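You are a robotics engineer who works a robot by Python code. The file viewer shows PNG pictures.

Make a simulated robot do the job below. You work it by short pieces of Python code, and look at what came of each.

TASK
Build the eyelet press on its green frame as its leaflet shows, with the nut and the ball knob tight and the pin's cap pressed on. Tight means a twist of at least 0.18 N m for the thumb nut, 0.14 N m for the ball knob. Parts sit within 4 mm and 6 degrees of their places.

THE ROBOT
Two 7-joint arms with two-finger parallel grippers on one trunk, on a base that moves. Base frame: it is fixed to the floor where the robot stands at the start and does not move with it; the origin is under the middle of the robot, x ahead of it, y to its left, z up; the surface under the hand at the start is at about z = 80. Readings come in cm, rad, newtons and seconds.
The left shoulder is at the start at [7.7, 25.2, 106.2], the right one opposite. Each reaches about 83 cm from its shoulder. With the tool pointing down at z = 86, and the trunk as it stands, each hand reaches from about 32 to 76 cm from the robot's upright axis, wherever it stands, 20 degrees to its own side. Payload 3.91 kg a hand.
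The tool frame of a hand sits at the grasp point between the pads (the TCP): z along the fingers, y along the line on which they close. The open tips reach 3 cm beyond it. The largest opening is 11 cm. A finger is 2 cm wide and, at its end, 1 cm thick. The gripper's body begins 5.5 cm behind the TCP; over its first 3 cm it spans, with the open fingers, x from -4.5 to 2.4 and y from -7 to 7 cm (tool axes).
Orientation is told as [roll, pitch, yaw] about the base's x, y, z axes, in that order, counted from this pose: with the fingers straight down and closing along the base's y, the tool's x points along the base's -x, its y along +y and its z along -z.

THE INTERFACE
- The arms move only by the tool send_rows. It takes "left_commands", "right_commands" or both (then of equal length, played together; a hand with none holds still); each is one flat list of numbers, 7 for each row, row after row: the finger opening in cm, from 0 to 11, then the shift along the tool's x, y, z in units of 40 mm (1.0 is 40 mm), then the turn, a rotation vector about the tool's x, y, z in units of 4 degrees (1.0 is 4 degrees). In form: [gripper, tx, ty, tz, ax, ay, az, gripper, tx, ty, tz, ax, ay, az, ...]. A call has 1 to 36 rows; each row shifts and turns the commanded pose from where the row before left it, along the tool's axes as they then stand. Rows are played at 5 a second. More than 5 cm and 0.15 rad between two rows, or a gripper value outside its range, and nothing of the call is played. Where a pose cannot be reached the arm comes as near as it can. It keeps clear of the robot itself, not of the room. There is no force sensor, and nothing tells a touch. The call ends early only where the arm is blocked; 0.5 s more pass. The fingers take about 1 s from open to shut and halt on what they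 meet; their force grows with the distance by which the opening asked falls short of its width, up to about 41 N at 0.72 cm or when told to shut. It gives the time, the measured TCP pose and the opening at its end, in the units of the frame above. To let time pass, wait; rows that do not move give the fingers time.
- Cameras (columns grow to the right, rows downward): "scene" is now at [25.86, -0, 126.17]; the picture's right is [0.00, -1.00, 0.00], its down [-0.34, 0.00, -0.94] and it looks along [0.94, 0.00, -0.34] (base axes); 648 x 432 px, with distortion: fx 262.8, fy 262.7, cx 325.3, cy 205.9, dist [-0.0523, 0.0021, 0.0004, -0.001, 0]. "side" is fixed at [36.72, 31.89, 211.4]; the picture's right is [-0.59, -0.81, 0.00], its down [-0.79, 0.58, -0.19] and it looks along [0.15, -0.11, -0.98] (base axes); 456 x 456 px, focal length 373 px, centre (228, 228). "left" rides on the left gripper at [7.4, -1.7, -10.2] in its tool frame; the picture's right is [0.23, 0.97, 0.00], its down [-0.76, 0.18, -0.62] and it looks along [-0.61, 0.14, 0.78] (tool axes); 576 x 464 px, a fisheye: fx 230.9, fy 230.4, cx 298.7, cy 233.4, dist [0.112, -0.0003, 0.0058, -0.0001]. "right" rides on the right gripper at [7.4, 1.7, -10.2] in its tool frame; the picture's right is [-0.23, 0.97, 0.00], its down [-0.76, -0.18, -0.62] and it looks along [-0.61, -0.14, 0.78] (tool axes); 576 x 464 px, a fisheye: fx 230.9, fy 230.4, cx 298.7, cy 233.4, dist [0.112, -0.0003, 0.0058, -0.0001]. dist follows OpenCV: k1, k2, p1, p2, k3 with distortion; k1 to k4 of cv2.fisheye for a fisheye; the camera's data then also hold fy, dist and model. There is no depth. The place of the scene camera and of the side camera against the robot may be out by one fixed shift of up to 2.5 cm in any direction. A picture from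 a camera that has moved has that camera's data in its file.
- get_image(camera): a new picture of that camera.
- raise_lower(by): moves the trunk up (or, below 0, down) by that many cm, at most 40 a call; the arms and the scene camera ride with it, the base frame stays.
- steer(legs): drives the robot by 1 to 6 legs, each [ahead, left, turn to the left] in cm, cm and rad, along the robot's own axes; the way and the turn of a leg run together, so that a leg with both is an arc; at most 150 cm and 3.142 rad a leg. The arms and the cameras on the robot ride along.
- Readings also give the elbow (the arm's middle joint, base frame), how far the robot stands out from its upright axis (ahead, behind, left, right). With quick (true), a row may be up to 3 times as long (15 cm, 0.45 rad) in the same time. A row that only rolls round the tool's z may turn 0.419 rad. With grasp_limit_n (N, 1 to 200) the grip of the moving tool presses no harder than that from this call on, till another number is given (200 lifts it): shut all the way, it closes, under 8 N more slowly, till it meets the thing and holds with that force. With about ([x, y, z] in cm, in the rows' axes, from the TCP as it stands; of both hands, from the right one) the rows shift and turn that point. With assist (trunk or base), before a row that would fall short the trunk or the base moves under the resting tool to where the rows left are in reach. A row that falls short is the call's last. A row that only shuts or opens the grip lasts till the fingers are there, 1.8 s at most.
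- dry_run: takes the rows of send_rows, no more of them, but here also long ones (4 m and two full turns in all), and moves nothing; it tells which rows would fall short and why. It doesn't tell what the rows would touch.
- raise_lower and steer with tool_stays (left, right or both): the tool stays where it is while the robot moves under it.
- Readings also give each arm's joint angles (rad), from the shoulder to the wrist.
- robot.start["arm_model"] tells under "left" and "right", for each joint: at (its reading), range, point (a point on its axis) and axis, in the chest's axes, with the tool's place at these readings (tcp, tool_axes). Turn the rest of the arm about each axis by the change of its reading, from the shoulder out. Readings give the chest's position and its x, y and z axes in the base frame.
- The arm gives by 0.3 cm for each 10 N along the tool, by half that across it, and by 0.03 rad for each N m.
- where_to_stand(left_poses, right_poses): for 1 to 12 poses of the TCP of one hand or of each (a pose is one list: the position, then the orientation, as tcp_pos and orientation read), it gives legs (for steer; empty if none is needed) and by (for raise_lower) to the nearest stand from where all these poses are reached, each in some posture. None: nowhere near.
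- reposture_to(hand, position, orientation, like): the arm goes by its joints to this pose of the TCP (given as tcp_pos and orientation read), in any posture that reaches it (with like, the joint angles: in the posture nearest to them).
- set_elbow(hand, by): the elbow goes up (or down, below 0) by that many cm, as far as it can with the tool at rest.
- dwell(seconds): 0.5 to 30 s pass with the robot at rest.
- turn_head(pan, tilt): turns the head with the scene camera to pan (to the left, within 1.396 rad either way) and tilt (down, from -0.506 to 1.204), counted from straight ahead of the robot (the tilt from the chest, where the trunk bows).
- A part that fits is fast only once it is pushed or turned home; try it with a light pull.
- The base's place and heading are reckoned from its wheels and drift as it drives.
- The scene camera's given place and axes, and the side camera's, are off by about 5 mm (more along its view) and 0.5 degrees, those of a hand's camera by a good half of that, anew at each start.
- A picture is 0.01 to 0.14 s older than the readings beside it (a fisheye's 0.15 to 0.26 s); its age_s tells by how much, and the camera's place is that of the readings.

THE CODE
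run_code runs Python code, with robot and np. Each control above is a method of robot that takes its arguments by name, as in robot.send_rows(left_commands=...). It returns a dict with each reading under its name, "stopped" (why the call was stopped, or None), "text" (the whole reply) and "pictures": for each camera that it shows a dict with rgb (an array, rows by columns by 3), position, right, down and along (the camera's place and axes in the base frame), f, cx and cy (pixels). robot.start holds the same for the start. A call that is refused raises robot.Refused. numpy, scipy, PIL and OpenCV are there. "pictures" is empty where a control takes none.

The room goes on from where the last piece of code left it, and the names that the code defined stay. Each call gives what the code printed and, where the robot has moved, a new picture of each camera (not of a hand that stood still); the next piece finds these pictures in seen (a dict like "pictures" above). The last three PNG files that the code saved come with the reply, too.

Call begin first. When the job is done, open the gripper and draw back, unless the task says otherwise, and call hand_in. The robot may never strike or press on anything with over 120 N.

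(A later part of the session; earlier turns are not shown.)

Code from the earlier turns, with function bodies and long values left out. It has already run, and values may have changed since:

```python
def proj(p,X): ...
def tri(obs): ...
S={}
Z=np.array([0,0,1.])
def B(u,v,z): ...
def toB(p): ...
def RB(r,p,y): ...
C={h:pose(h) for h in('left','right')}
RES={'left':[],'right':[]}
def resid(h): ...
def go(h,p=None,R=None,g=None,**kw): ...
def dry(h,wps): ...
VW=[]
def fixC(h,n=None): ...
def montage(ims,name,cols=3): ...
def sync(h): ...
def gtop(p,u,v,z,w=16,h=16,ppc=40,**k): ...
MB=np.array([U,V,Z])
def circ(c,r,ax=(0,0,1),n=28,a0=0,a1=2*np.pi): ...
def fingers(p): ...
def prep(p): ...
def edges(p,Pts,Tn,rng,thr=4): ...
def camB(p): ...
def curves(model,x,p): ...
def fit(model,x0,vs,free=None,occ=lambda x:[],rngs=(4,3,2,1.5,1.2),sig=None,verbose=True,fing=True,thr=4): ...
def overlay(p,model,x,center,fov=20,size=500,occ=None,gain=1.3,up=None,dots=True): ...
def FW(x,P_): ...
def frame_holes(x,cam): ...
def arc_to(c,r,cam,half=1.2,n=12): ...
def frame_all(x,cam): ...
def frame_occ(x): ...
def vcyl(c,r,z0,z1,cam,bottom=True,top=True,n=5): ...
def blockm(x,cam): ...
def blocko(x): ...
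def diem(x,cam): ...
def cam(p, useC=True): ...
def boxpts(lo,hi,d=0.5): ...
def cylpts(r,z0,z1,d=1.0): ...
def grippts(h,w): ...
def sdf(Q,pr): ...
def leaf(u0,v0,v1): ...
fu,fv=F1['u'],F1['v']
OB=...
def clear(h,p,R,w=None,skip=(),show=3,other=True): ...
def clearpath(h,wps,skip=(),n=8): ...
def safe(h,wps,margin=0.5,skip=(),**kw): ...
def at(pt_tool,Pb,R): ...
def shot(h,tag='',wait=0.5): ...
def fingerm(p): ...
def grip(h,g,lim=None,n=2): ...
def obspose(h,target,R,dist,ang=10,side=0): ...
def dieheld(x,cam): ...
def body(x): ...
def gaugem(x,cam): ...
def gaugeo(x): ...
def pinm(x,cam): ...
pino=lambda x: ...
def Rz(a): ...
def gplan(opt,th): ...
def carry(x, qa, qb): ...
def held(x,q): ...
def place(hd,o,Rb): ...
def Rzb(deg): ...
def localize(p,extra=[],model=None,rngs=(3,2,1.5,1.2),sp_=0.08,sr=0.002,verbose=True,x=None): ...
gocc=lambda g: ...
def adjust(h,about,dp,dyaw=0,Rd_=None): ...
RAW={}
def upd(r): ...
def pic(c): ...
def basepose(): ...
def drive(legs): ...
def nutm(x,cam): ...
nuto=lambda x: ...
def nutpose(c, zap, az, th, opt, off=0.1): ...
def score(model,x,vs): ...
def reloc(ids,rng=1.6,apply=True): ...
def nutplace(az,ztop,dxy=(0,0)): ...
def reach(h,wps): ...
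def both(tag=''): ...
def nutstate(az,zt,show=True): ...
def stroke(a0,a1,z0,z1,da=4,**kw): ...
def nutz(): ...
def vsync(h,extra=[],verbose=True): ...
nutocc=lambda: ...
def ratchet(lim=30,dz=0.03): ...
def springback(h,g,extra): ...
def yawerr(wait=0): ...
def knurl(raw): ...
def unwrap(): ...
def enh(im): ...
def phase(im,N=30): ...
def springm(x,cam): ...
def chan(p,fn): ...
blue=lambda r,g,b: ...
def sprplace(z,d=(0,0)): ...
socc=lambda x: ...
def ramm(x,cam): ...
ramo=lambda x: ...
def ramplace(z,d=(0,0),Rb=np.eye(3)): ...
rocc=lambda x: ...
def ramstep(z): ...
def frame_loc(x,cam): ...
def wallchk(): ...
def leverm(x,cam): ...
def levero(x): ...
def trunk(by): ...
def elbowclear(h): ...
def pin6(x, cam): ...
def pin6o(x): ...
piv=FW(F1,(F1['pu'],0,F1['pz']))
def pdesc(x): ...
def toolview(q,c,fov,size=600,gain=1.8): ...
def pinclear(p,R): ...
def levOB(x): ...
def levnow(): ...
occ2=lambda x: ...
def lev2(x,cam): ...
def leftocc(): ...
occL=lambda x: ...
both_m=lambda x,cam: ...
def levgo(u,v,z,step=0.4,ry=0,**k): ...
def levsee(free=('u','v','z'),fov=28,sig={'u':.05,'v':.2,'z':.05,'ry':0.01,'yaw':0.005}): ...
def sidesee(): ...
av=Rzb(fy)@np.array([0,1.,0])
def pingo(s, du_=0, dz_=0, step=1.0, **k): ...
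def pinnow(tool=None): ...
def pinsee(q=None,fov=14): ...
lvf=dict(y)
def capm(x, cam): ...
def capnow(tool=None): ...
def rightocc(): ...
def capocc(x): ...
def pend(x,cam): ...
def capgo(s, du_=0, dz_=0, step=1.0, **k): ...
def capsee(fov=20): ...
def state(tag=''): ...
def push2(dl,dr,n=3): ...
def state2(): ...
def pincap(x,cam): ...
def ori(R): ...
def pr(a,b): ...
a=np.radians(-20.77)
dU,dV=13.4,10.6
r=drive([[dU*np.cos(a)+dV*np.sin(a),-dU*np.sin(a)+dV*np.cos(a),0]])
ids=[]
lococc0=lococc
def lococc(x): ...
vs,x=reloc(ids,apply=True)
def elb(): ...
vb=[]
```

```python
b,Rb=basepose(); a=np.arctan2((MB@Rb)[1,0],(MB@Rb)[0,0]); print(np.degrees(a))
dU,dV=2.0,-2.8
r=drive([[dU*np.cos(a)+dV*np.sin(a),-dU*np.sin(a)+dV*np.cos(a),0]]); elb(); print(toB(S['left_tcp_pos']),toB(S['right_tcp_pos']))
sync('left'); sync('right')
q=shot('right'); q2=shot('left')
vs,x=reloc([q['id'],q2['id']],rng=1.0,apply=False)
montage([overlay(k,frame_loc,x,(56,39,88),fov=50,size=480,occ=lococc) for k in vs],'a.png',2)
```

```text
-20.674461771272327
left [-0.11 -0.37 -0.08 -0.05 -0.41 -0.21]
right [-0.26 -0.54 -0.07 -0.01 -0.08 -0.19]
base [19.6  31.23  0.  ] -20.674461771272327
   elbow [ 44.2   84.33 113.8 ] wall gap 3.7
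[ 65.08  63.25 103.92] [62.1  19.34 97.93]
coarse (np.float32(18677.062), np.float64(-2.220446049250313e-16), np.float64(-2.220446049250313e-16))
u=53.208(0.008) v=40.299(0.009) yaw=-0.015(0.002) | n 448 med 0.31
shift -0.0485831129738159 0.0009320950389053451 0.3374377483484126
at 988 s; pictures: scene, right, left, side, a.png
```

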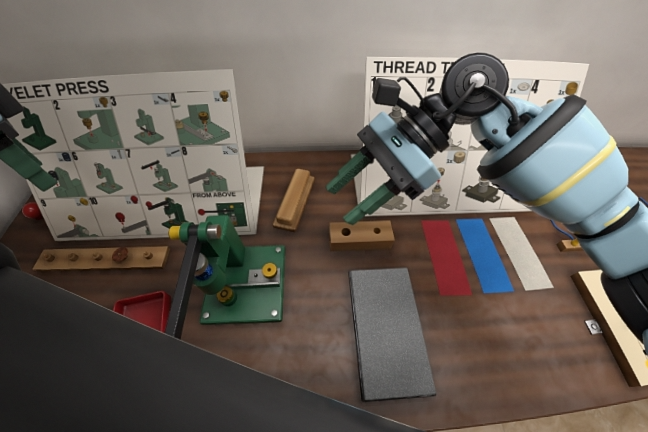

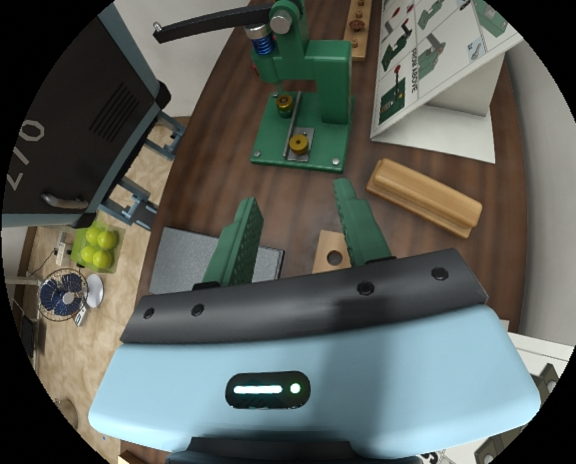

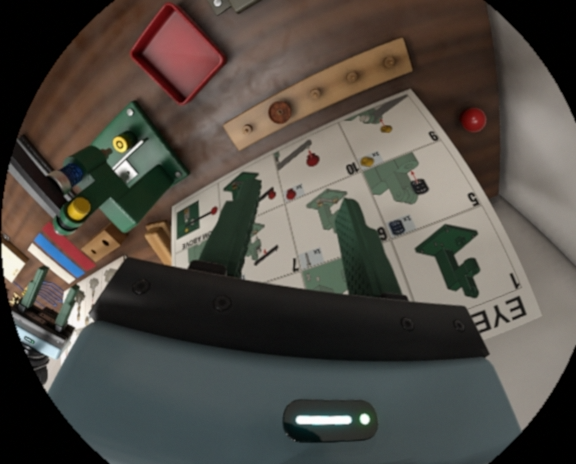

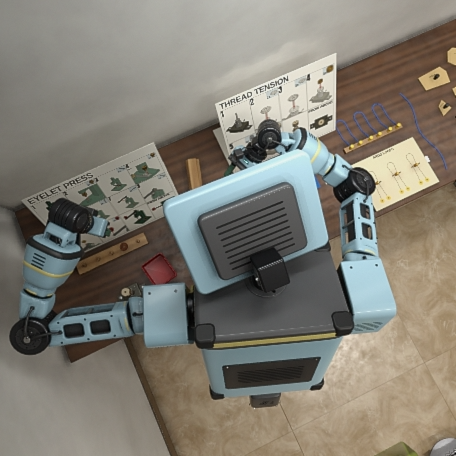

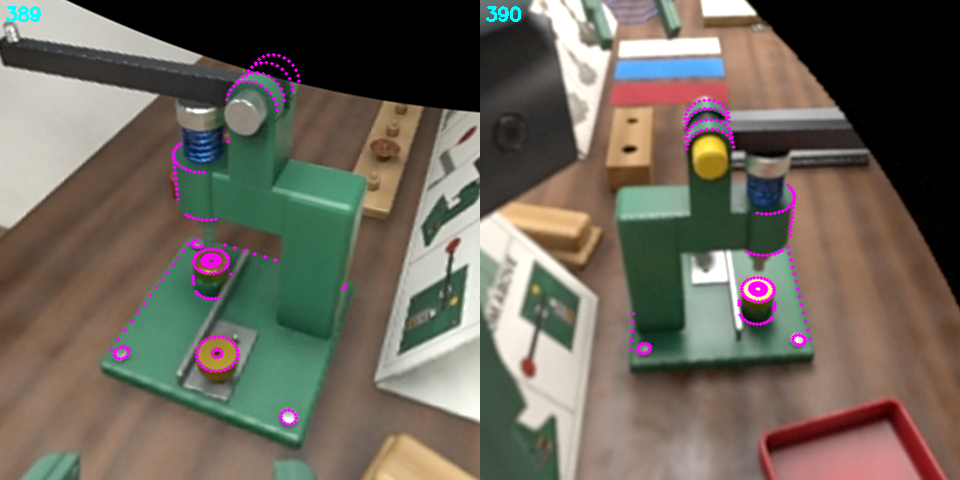

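```python
vb=[]
for wp in [(B(63,80,101),RB(0,0,0),5),(B(66,85.5,93),RB(0,0,0),5),(B(65,85.5,86),RB(0,-30,0),5)]:
    safe('left',[wp],margin=2,step=2.5); e=elb(); vb.append(shot('left')); print(RAW['stands out'])
    if e[1]>86.5: break
montage([overlay(q,None,None,(74,88,82),fov=22,size=640,gain=1.6,up=Z) for q in vb],'a.png',3)
```

```text
clear [(8.84, 'finger', 'leafL')]
left B [ 62.6   79.88 100.84] res [-0.4  -0.12 -0.16 -0.23 -0.06  0.18] w 4.97 q [ 1.9   2.09 -1.25  1.98  1.72 -1.71  0.28] t 989.5
   elbow [ 32.62  85.42 115.36] wall gap 2.6
[59.8, 29.6, 67.1, 39.5]
clear [(4.25, 'finger', 'leafL')]
left B [65.92 85.26 92.91] res [-0.08 -0.24 -0.09 -0.23 -0.    0.12] w 4.97 q [ 1.88  2.01 -1.49  1.75  1.63 -1.48  0.1 ] t 991.4
   elbow [ 35.19  85.42 114.77] wall gap 2.6
[59.8, 29.6, 73.4, 39.5]
clear [(1.26, 'finger', 'leafL')]
Traceback (most recent call last):
  File "code149", line 3, in <module>
    safe('left',[wp],margin=2,step=2.5); e=elb(); vb.append(shot('left')); print(RAW['stands out'])
    ~~~~^^^^^^^^^^^^^^^^^^^^^^^^^^^^^^^
  File "code28", line 50, in safe
    if min(c)[0]<margin: raise Abort('clearance')
                         ^^^^^^^^^^^^^^^^^^^^^^^^
Abort: clearance
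at 992 s; pictures: scene, left, side
```

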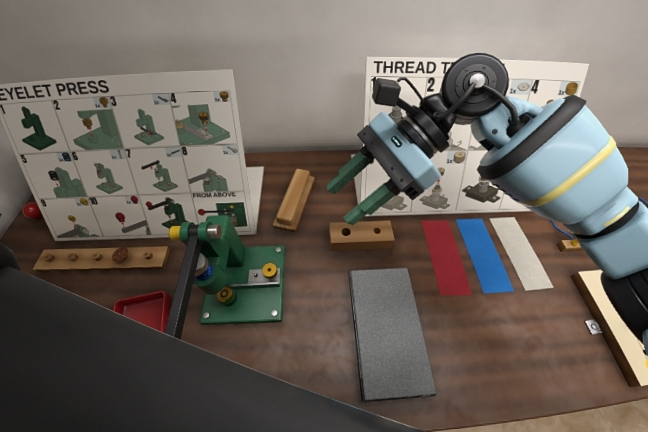

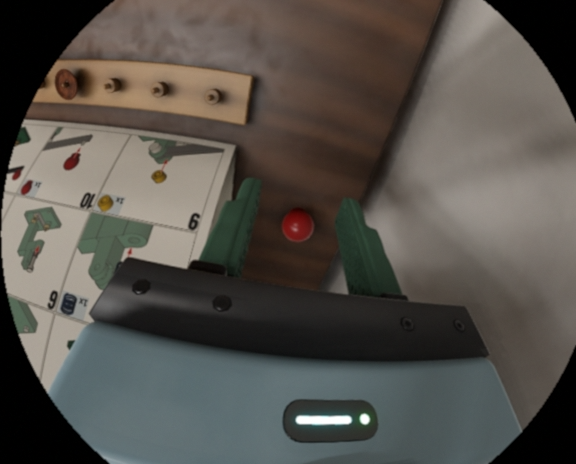

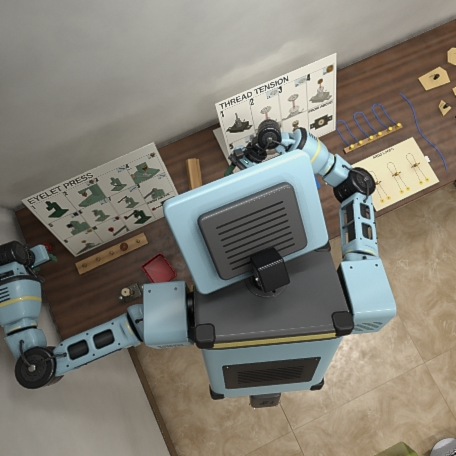

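```python
def sph(c,r,cam,n=28):
    c=np.array(c,float); d=cam-c; L=np.linalg.norm(d); d/=L; return circ(c+d*r*r/L,r*np.sqrt(1-(r/L)**2),d,n)
def ballm(x,cam): return [sph((x['u'],x['v'],x['z']),x['r'],cam)]
red=lambda q:chan(q,lambda r,g,b:(r-0.5*g-0.5*b))
vball=[q2]+vb
def redcen(q,c,rad=25):
    u,v=proj(q,B(*c)); im=q['rgb'].astype(float); m=(im[...,0]>1.9*im[...,1]+10)&(im[...,0]>50); yy,xx=np.nonzero(m); k=np.hypot(xx-u,yy-v)<rad; return xx[k].mean(),yy[k].mean()
X,e=tri([(q,*redcen(q,(74,88,82))) for q in vball]); print(toB(X),e)
b0=dict(zip('uvz',toB(X))); b0['r']=1.8
b1=fit(ballm,b0,[red(q) for q in vball],thr=2)
montage([overlay(q,ballm,b1,(b1['u'],b1['v'],b1['z']),fov=16,size=500,gain=1.6,up=Z) for q in vball],'a.png',3)
montage([gtop(q,76,87,80,24,36,25) for q in vball],'b.png',3)
```

```text
[73.4  86.79 82.32] [[-0.6, -0.1], [1.3, 0.0], [-1.1, 0.5]]
u=73.535(0.034) v=86.999(0.020) z=82.147(0.050) r=1.684(0.010) | n 77 med 0.17
at 992 s; pictures: a.png, b.png
```

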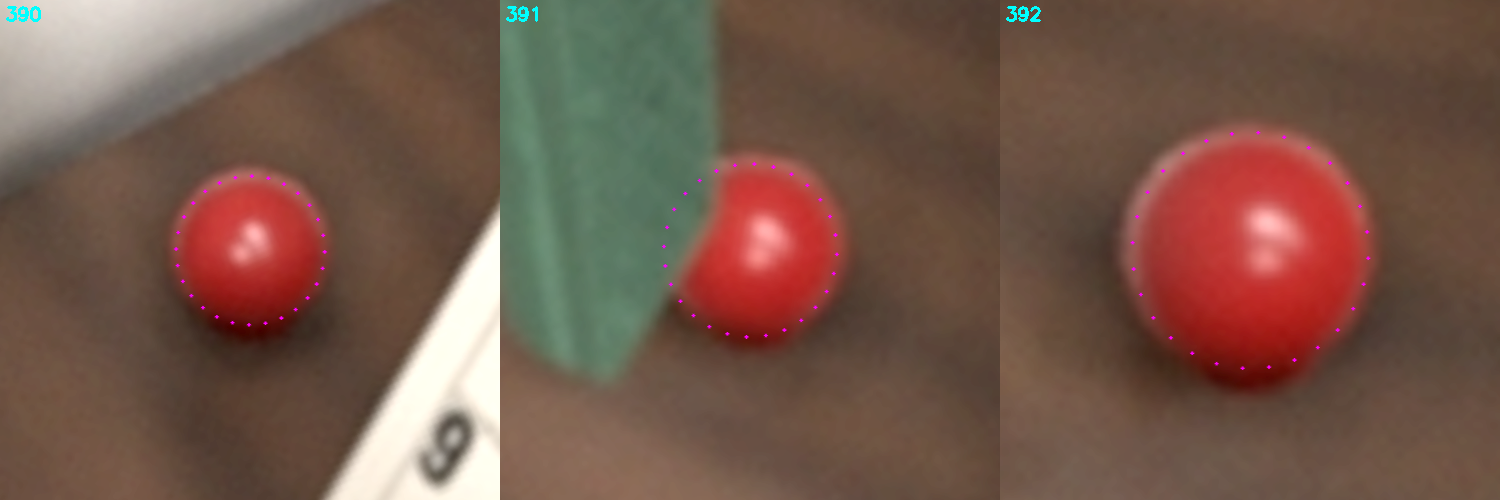

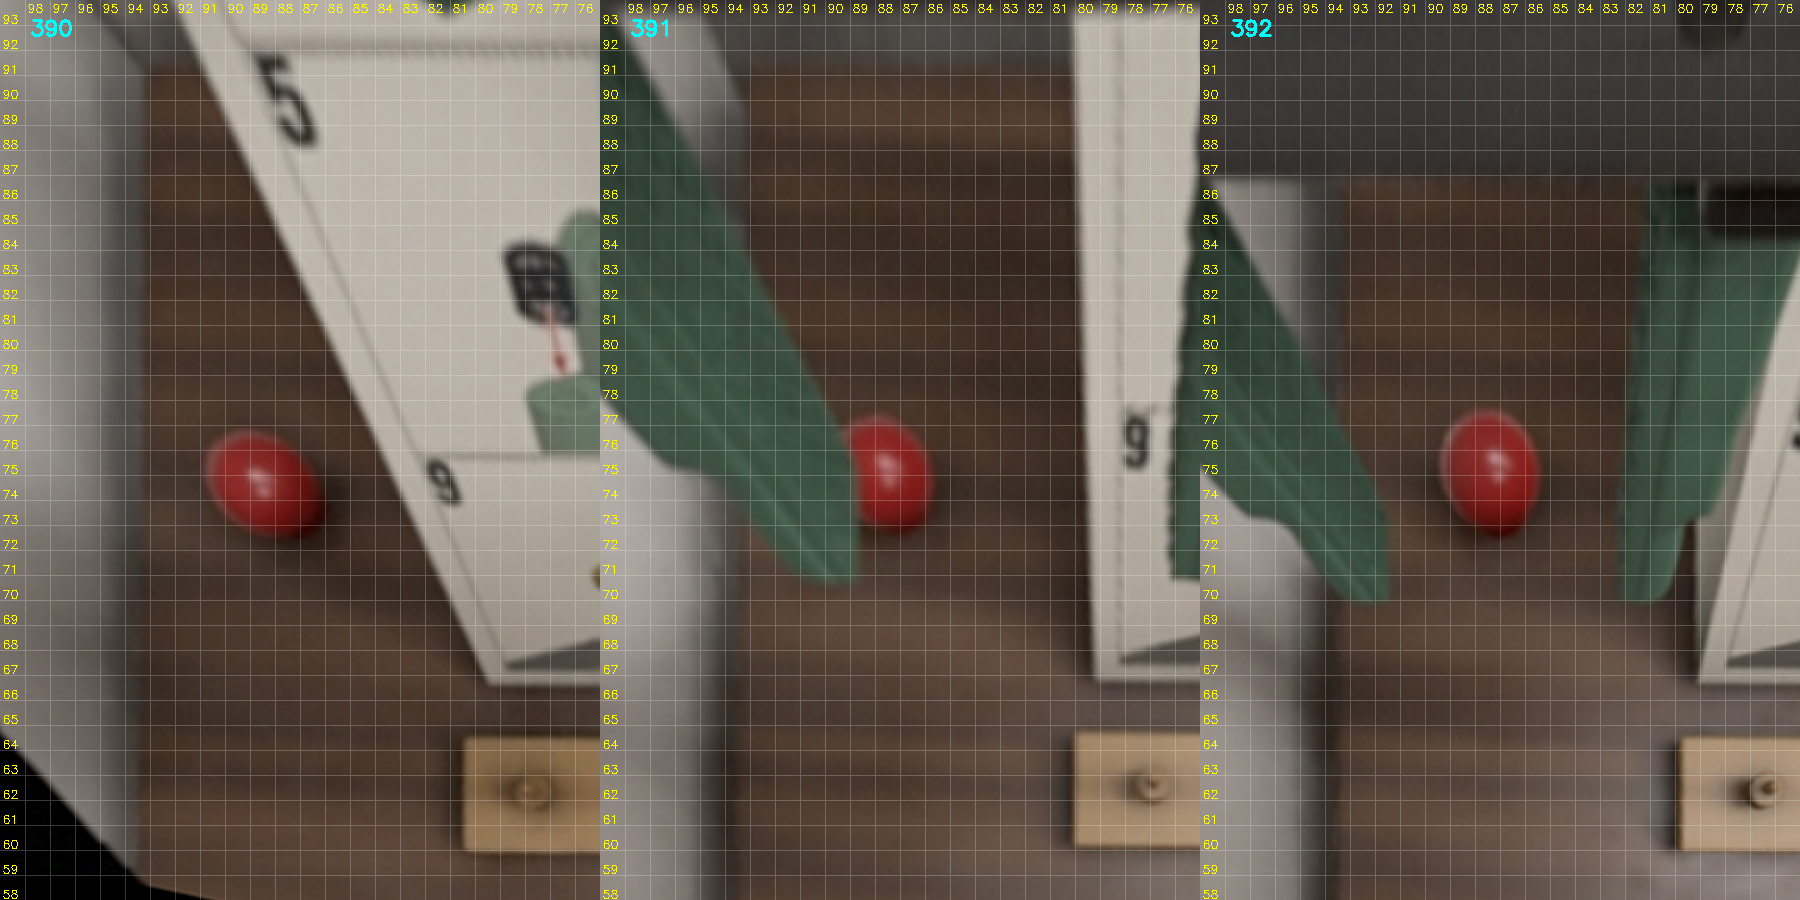

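```python
o=OB['leafL']; OB['leafL']=('obox',np.array([74.32,58.7,92.4]),o[2],(15,21.2,1)); OB['wall']=('box',(-50,95.0,0),(120,110,200))
R0b=RB(0,0,0)
print(clear('left',B(73.5,87,84.1),R0b,5.2,show=5)); dry('left',[(B(70,87,91),R0b),(B(73.5,87,89),R0b),(B(73.5,87,84.1),R0b)])
vb2=[]
for wp in [(B(68,87,88),R0b,5.2),(B(73.5,87,89),R0b,5.2)]:
    safe('left',[wp],margin=1.2,step=2); e=elb(); vb2.append(shot('left')); print(RAW['stands out'])
def ballm2(x,cam): return [sph((x['u'],x['v'],x['z']),x['r'],cam),arc_to((x['u'],x['v'],80),x['rn'],cam,0.8,6)]
def ballo(x): return [('cyl',(x['u'],x['v'],x['z']-0.9),(x['u'],x['v'],x['z']+.9),1.3)]
b1['rn']=0.95; b1['r']=1.8
b2=fit(ballm,b1,vb[1:]+vb2,free=['u','v','z','r'])
montage([overlay(q,ballm2,b2,(b2['u'],b2['v'],b2['z']),fov=24,size=600,gain=1.6,up=Z) for q in vb[1:]+vb2],'a.png',3)
```

```text
[(1.1, 'finger', 'table'), (1.6, 'body', 'leafL'), (2.5, 'body', 'wall'), (3.1, 'finger', 'leafL'), (4.0, 'finger', 'wall')]
every row is in reach
clear [(2.5, 'body', 'wall')]
left B [68.02 86.82 88.02] res [ 0.02 -0.18  0.02 -0.06 -0.06  0.12] w 5.16 q [ 1.84  1.93 -1.6   1.62  1.64 -1.33  0.05] t 993.0
   elbow [ 38.19  85.38 114.23] wall gap 2.6
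[59.8, 29.6, 75.5, 39.5]
clear [(1.6, 'body', 'leafL')]
left B [73.49 86.87 88.83] res [-0.01 -0.13 -0.17 -0.06 -0.06  0.12] w 5.16 q [ 1.84  1.77 -1.54  1.43  1.64 -1.39  0.02] t 994.5
   elbow [ 42.85  84.43 112.93] wall gap 3.6
[59.8, 29.6, 77.4, 39.5]
u=73.772(0.037) v=87.140(0.011) z=81.820(0.056) r=1.812(0.008) | n 88 med 0.17
at 995 s; pictures: scene, left, side, a.png
```

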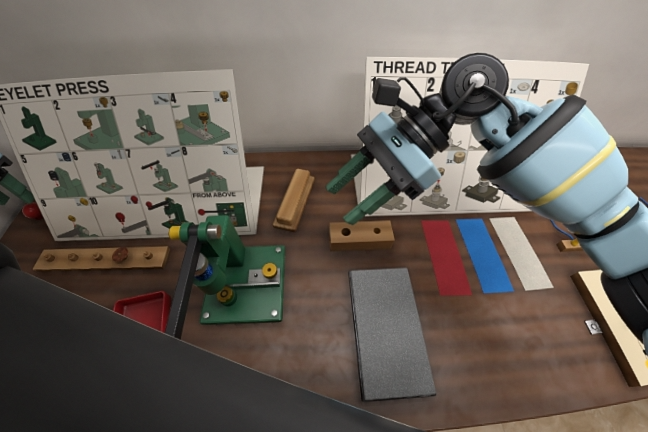

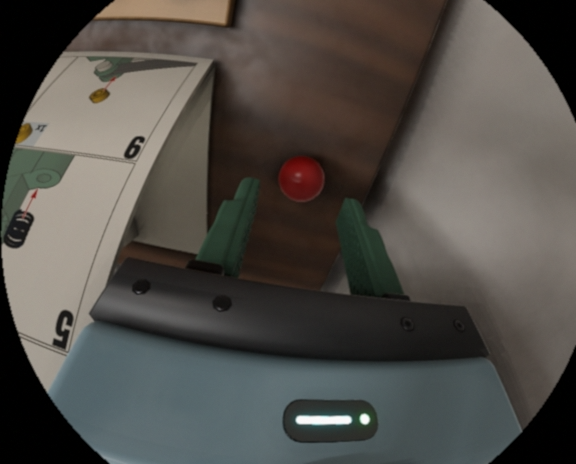

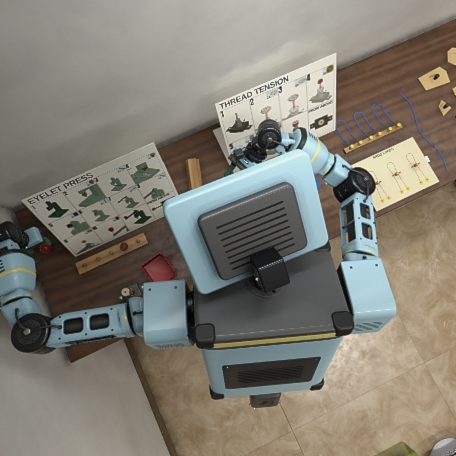

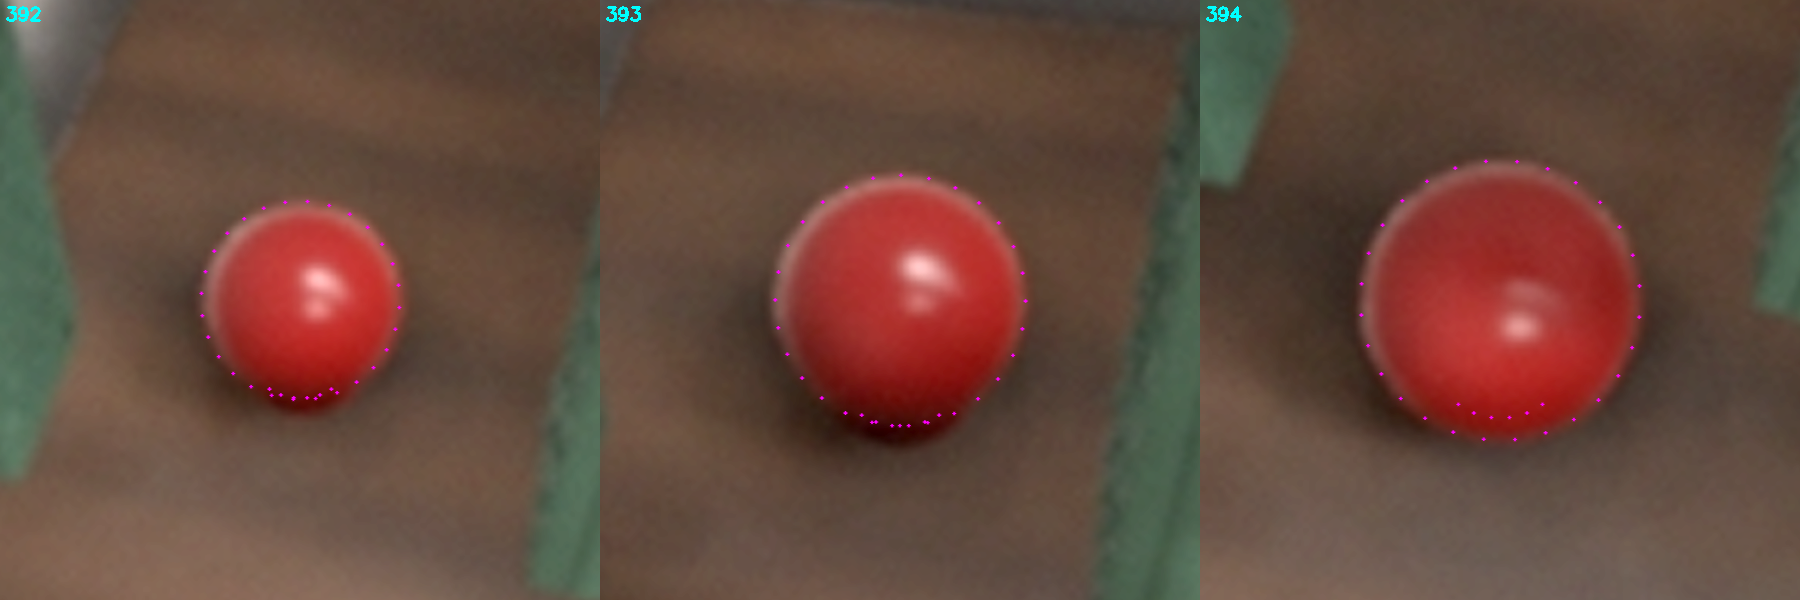

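```python
wp=(B(78.5,87.1,88),R0b,5.2)
r=dry('left',[wp[:2]])
if 'every row' in r['text']:
    safe('left',[wp],margin=1.2,step=2); e=elb(); vb2.append(shot('left'))
def ballm3(x,cam):
    c=np.array([x['u'],x['v'],x['z']]); P,T=sph(c,x['r'],cam,40); 
    return [(P,T)]
def neckocc(x): return [('cyl',(x['u'],x['v'],79.0),(x['u'],x['v'],x['z']-1.0),1.35)]
b2=fit(ballm3,dict(b1,r=1.78,z=82.2),vb[1:]+vb2+[q2],free=['u','v','z','r'],occ=lambda x:[])
montage([overlay(q,ballm2,b2,(b2['u'],b2['v'],b2['z']),fov=24,size=480,gain=1.6,up=Z) for q in vb[1:]+vb2],'a.png',4)
print([resid('left')]); print(RES['left'])
```

```text
every row is in reach
clear [(1.61, 'body', 'leafL')]
left B [78.55 86.87 87.79] res [ 0.05 -0.23 -0.21 -0.17  0.06  0.12] w 5.16 q [ 1.82  1.6  -1.52  1.2   1.65 -1.4  -0.04] t 995.9
   elbow [ 48.12  82.62 111.78] wall gap 5.4
u=73.665(0.012) v=87.132(0.008) z=82.009(0.026) r=1.773(0.006) | n 203 med 0.29
[array([-0.06, -0.07, -0.17, -0.06, -0.06,  0.12])]
[array([-0.4 , -0.12, -0.16, -0.23, -0.06,  0.18]), array([-0.08, -0.24, -0.09, -0.23, -0.  ,  0.12]), array([ 0.02, -0.18,  0.02, -0.06, -0.06,  0.12]), array([-0.01, -0.13, -0.17, -0.06, -0.06,  0.12]), array([ 0.05, -0.23, -0.21, -0.17,  0.06,  0.12])]
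at 996 s; pictures: scene, left, side, a.png
```

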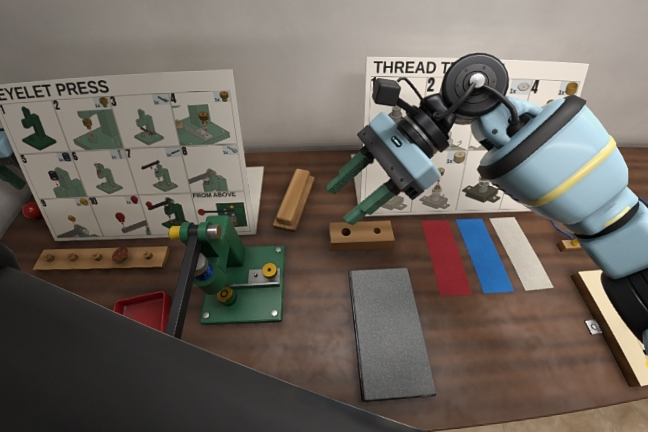

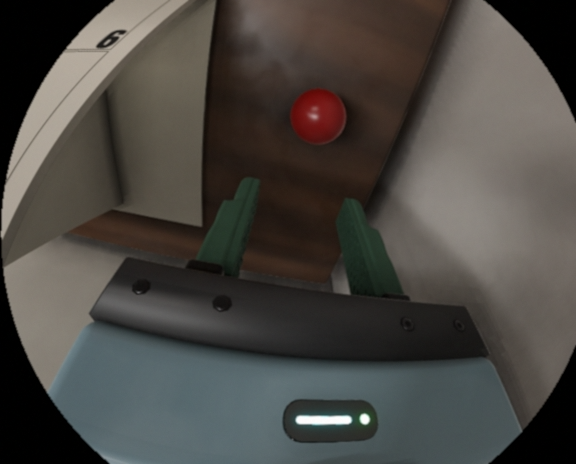

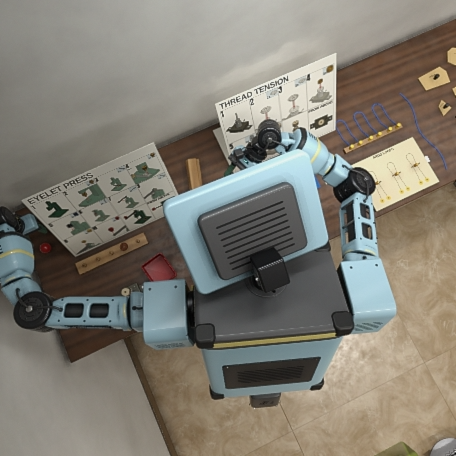

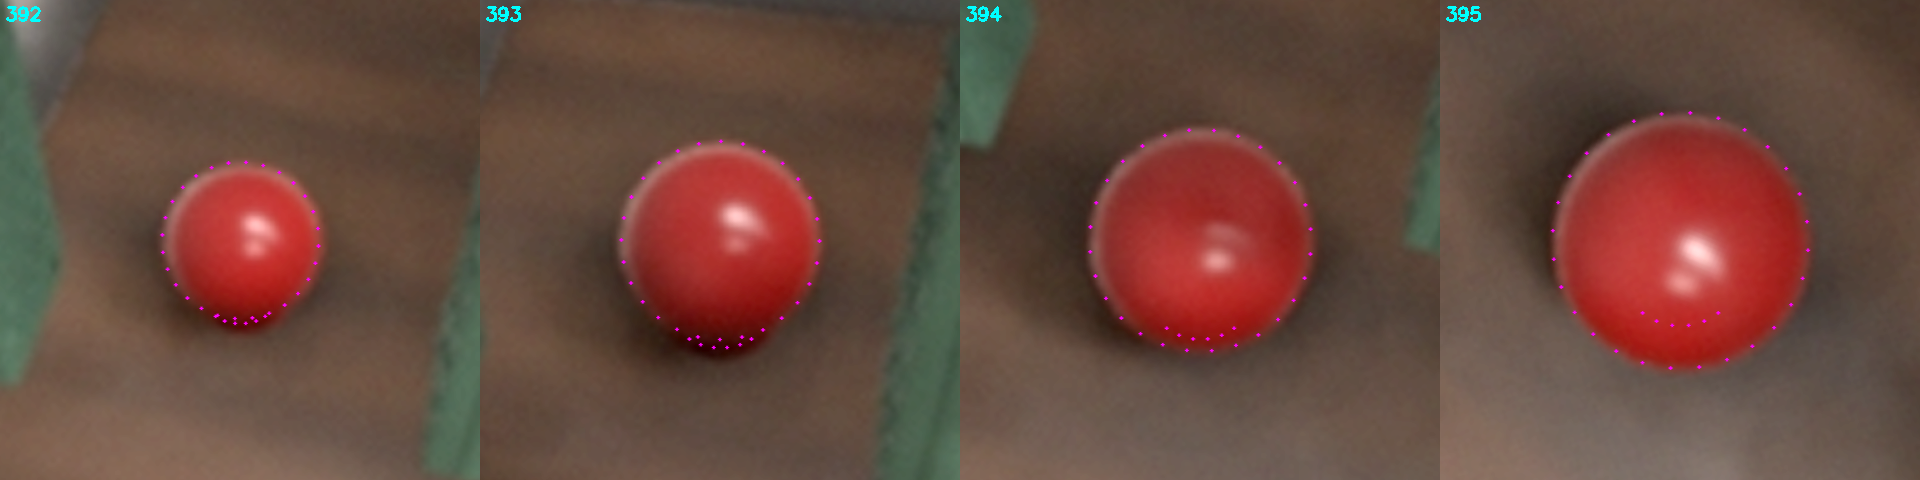

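```python
safe('left',[(B(b2['u'],b2['v'],88),R0b,5.2),(B(b2['u'],b2['v'],83.7),R0b,5.2)],margin=0.5,step=1.5); elb()
q=shot('left'); b3=fit(ballm3,b2,[q],free=['u','v']); b3['yaw']=0; print(held(b3,q)[0])
p,R=C['left']
if np.hypot(b3['u']-b2['u'],b3['v']-b2['v'])>0.1:
    go('left',B(b3['u'],b3['v'],83.7),R0b,step=0.3); q=shot('left'); b3=fit(ballm3,b3,[q],free=['u','v']); print(held(b3,q)[0])
grip('left',4.2); grip('left',0,7,n=3); qa=shot('left'); grip('left',0,200); qb=shot('left')
b4=fit(ballm3,b3,[qb],free=['u','v']); print(held(b4,qb)[0])
montage([overlay(k,ballm2,x,(b2['u'],b2['v'],b2['z']),fov=32,size=600,gain=1.8,up=Z) for k,x in((q,b3),(qa,b4),(qb,b4))],'a.png',3)
```

```text
clear [(1.7, 'body', 'leafL'), (0.7, 'finger', 'table')]
left B [73.54 87.06 83.72] res [-0.12 -0.07  0.02 -0.06 -0.06  0.12] w 5.16 q [ 1.78  1.73 -1.64  1.39  1.69 -1.23  0.  ] t 998.2
   elbow [ 44.42  84.08 112.57] wall gap 3.9
u=73.784(0.011) v=87.014(0.009) | n 41 med 0.24
[-0.21 -0.06  1.77]
left B [73.74 86.95 83.66] res [-0.05 -0.06 -0.04 -0.06 -0.06  0.12] w 5.16 q [ 1.78  1.72 -1.64  1.39  1.68 -1.24  0.  ] t 999.3
u=73.648(0.009) v=87.090(0.009) | n 41 med 0.21
[0.06 0.11 1.76]
left grip 4.2 res [-0.07 -0.05 -0.05 -0.06 -0.06  0.12]
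left grip 3.36 res [-0.07 -0.05 -0.04 -0.06 -0.06  0.12]
left grip 3.29 res [-0.07 -0.05 -0.04 -0.06 -0.06  0.12]
u=73.645(0.010) v=87.025(0.018) | n 27 med 0.21
[0.06 0.05 1.76]
at 1004 s; pictures: scene, left, side, a.png
```

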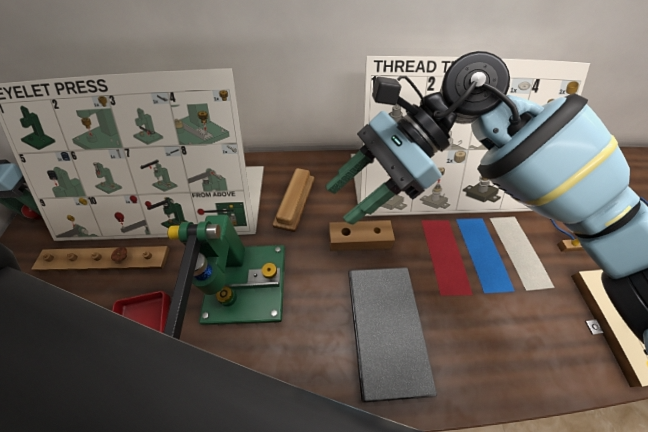

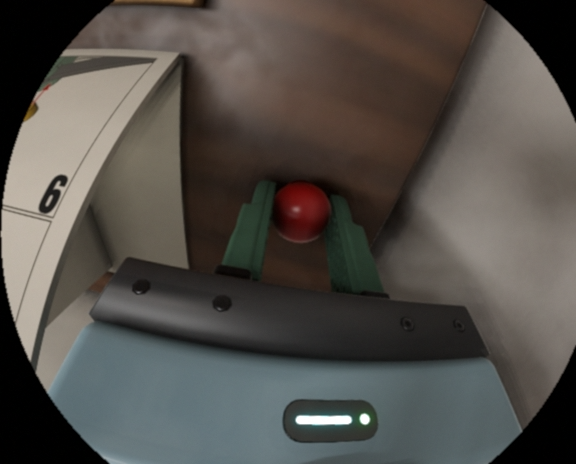

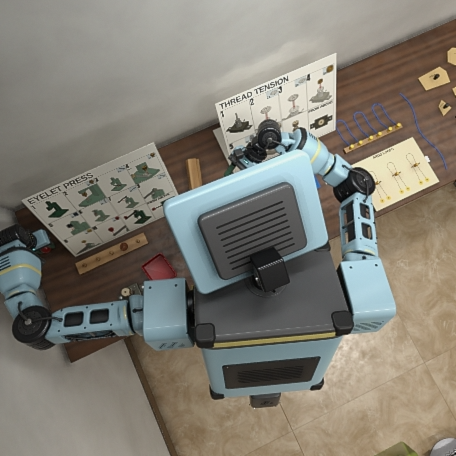

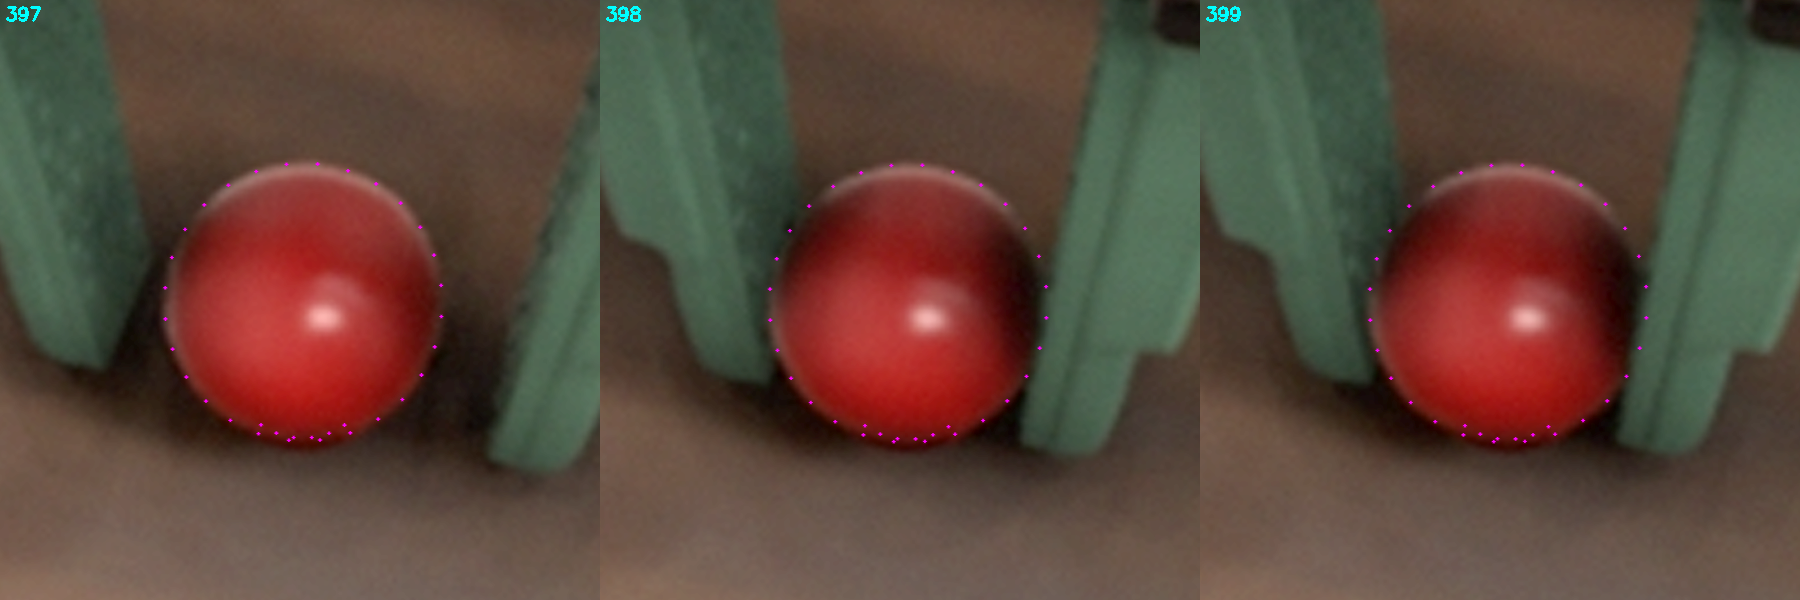

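```python
hb=held(b4,qb)[0]; print(hb)
p,R=C['left']
for wp in [(p+B(0,0,6),R0b,0),(B(66,86,95),R0b,0),(B(63,79,102),R0b,0),(B(65,62,107),R0b,0)]:
    safe('left',[wp],margin=0.6,step=2.5); e=elb()
safe('right',[(B(60,12,102),RB(0,50,-90),3)],margin=2)
b,Rb=basepose(); a=np.arctan2((MB@Rb)[1,0],(MB@Rb)[0,0]); b=toB(b)
dU,dV=3.0-b[0],22.5-b[1]
r=drive([[dU*np.cos(a)+dV*np.sin(a),-dU*np.sin(a)+dV*np.cos(a),0]]); elb(); print(toB(S['left_tcp_pos']),toB(S['right_tcp_pos']))
r=drive([[0,0,-a]]); elb(); print(toB(S['left_tcp_pos']),toB(S['right_tcp_pos']))
sync('left'); sync('right')
```

```text
[0.06 0.05 1.76]
clear [(1.45, 'finger', 'table')]
left B [73.6  87.   89.71] res [-0.18 -0.01  0.01 -0.06 -0.06  0.12] w 3.29 q [ 1.81  1.77 -1.49  1.43  1.65 -1.42  0.01] t 1004.8
   elbow [ 43.27  84.37 113.27] wall gap 3.6
clear [(1.49, 'body', 'leafL')]
left B [65.85 85.99 95.09] res [-0.15 -0.01  0.09 -0.06 -0.06  0.12] w 3.29 q [ 1.93  2.01 -1.46  1.73  1.62 -1.56  0.08] t 1006.1
   elbow [ 34.98  85.65 114.24] wall gap 2.4
clear [(4.38, 'body', 'wall')]
left B [ 62.87  78.89 102.16] res [-0.13 -0.11  0.16 -0.06 -0.06  0.12] w 3.29 q [ 1.96  2.06 -1.25  1.99  1.71 -1.76  0.31] t 1007.4
   elbow [ 33.15  85.35 114.72] wall gap 2.7
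clear [(11.33, 'finger', 'leafL')]
left B [ 65.03  61.89 107.05] res [ 0.03 -0.11  0.05 -0.06 -0.06  0.12] w 3.29 q [ 1.9   1.66 -0.95  2.2   1.87 -1.93  0.96] t 1009.5
   elbow [ 46.24  83.61 114.36] wall gap 4.4
clear [(9.78, 'body', 'leafR')]
right B [ 60.1   11.99 102.02] res [ 0.1  -0.01  0.02 -0.32 -0.22 -0.21] w 2.96 q [ 1.68  0.58 -1.03  1.83 -1.2   1.33 -0.77] t 1010.6
left [-0.03 -0.01  0.02 -0.11 -0.06 -0.28]
right [-0.25  0.11 -0.01  0.02  0.04 -0.24]
base [ 3.02 22.1   0.  ] -20.55987021224616
   elbow [ 29.62  74.88 114.28] wall gap 13.1
[ 48.35  52.95 107.02] [ 43.22   3.07 101.99]
left [ 0.04  0.15  0.1  -0.09 -0.09  0.01]
right [ 0.15  0.42  0.06 -0.05  0.02 -0.02]
base [ 2.71 22.12  0.  ] 0.2957935305158017
   elbow [  9.31  80.89 114.31] wall gap 7.1
[ 34.15  67.26 107.1 ] [ 47.48  19.05 102.06]
at 1015 s; pictures: scene, right, left, side
```

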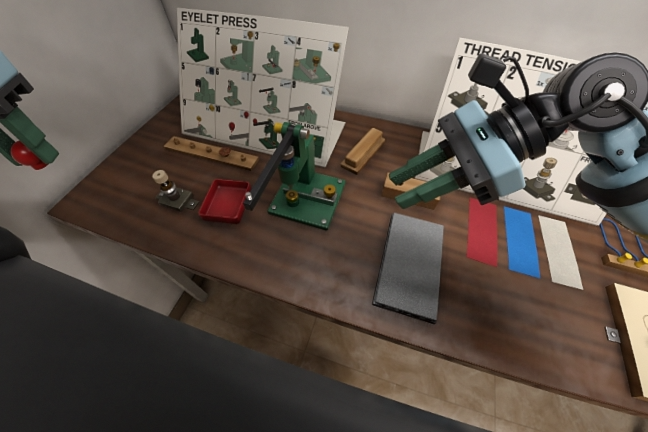

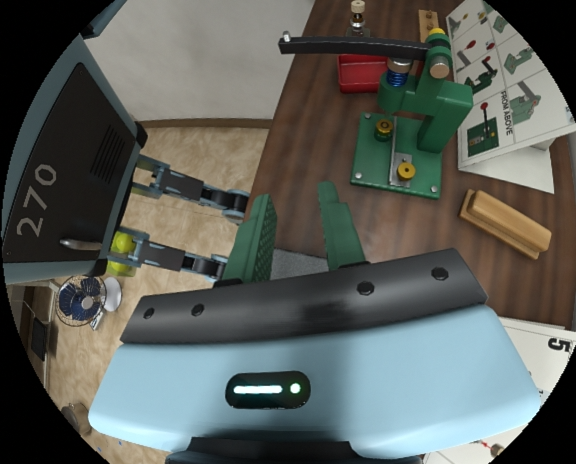

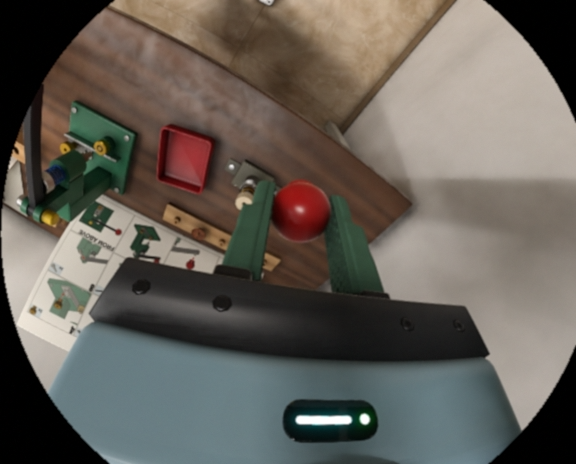

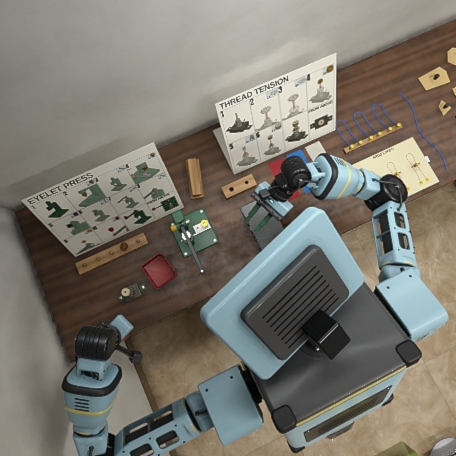

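```python
ids=[shot('right')['id']]
for wp in [(B(44,52,107),RB(0,0,0),0),(B(45,46,107),RB(0,0,20),0)]:
    safe('left',[wp],margin=3); ids.append(shot('left')['id'])
for wp in [(B(50,24,96),RB(0,60,-90),3),(B(45,25,93),RB(0,80,-100),3)]:
    safe('right',[wp],margin=3); print(elbowclear('right')); ids.append(shot('right')['id'])
vs,x=reloc(ids,apply=True)
vs=[cam(VW[i],useC=False) for i in ids]
print(RES); fixC('left'); fixC('right')
```

```text
clear [(11.38, 'finger', 'lstud')]
left B [ 44.07  51.97 106.92] res [ 0.07 -0.03 -0.08  0.17 -0.11  0.3 ] w 3.29 q [ 2.13  1.08 -1.23  2.09  1.81 -1.91  1.05] t 1017.6
clear [(6.71, 'finger', 'lever')]
left B [ 45.12  46.04 106.83] res [ 0.12  0.04 -0.17 -0.01 -0.13 -0.28] w 3.29 q [ 2.21  0.92 -1.33  2.06  1.83 -1.84  1.53] t 1019.2
clear [(10.98, 'finger', 'pin')]
right B [50.01 23.91 96.04] res [ 0.01 -0.09  0.04 -0.13  0.06 -0.19] w 2.96 q [ 1.49  0.57 -1.08  1.89 -1.51  0.9  -0.52] t 1020.9
[(9.2, 'frog'), (10.5, 'table')]
clear [(7.94, 'body', 'mat')]
right B [44.96 25.   93.08] res [-0.04 -0.    0.08  0.01 -0.21 -0.18] w 2.96 q [ 1.14  0.64 -1.05  2.09 -1.75  0.45 -0.48] t 1022.6
[(4.3, 'frog'), (4.6, 'table')]
coarse (np.float32(50555.52), np.float64(0.1999999999999995), np.float64(-4.440892098500626e-16))
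u=53.268(0.005) v=40.267(0.005) yaw=-0.008(0.001) | n 1245 med 0.37
shift -0.10864298923593907 0.03290540600468006 -0.06315852935572573
{'left': [array([ 0.07, -0.03, -0.08,  0.17, -0.11,  0.3 ]), array([ 0.12,  0.04, -0.17, -0.01, -0.13, -0.28])], 'right': [array([ 0.01, -0.09,  0.04, -0.13,  0.06, -0.19]), array([-0.04, -0.  ,  0.08,  0.01, -0.21, -0.18])]}
fix left [ 0.09  0.   -0.13  0.08 -0.12  0.01] 2
fix right [-0.01 -0.05  0.06 -0.06 -0.08 -0.19] 2
at 1023 s; pictures: scene, right, left, side
```

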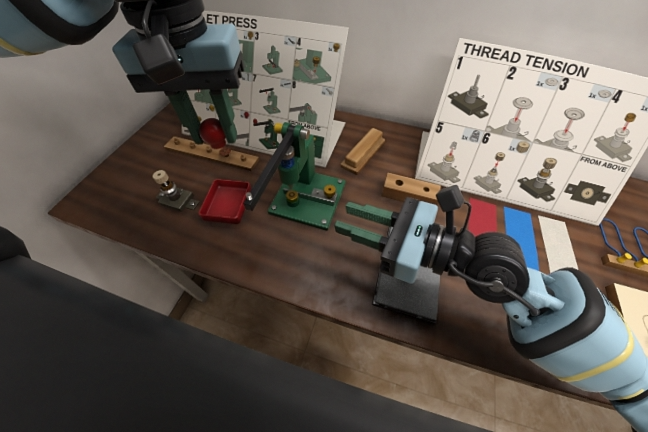

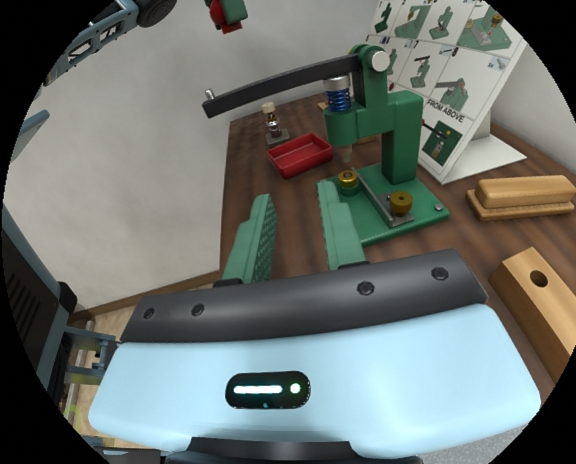

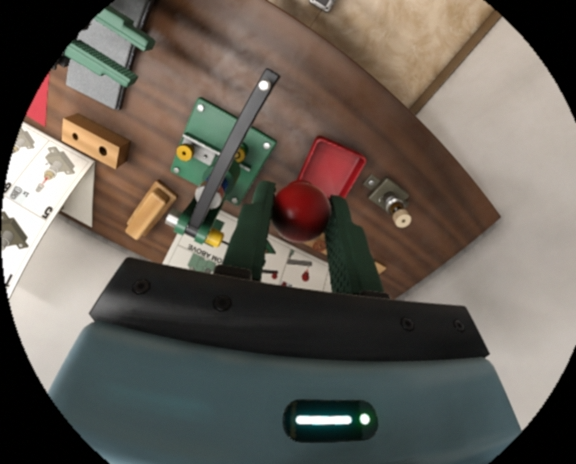

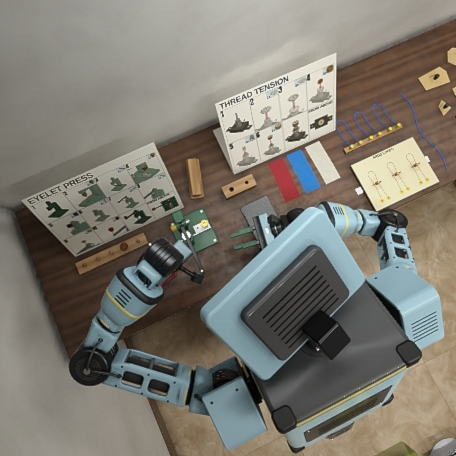

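```python
r=upd(robot.set_elbow(hand='right',by=8)); print(toB(S['right_elbow']),elbowclear('right'),resid('right'))
safe('right',[(B(42,28,93.5),RB(0,90,-85),2)],margin=3); print(toB(S['right_elbow']),elbowclear('right'))
safe('left',[(B(40.9,40.4,106.5),RB(0,0,0),0)],margin=2)
qr0,ql0=both()
safe('left',[(B(40.9,40.4,106.5),RB(0,0,75),0)],margin=2)
qr1,ql1=both()
montage([overlay(k,None,None,(40.9,40.4,102),fov=28,size=640,gain=1.3,up=Z) for k in(qr0,qr1)],'a.png',2)
print(camB(qr1))
```

```text
[ 32.22 -22.89  98.99] [(9.6, 'frog'), (11.5, 'table')] [ 0.02  0.05 -0.01  0.02 -0.07 -0.  ]
clear [(6.7, 'body', 'mat')]
right B [41.85 27.97 93.42] res [-0.15 -0.03 -0.08  0.26 -0.1   0.21] w 1.96 q [ 1.11  0.53 -1.04  1.94 -1.08  0.58 -1.2 ] t 1025.5
[ 28.11 -17.2   89.16] [(2.9, 'table'), (4.5, 'frog')]
clear [(4.3, 'finger', 'lstud')]
left B [ 40.74  40.21 106.55] res [-0.16 -0.19  0.05 -0.06  0.06 -0.05] w 3.29 q [ 2.22  0.8  -1.31  2.19  1.89 -1.8   1.44] t 1026.6
clear [(4.3, 'finger', 'lstud')]
left B [ 40.89  40.22 106.54] res [-0.01 -0.18  0.04 -0.08  0.14  0.06] w 3.29 q [ 2.36  0.81 -1.46  2.18  1.94 -1.72  2.71] t 1029.8
[ 44.77  17.93 100.83]
at 1030 s; pictures: scene, right, left, side, a.png
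```

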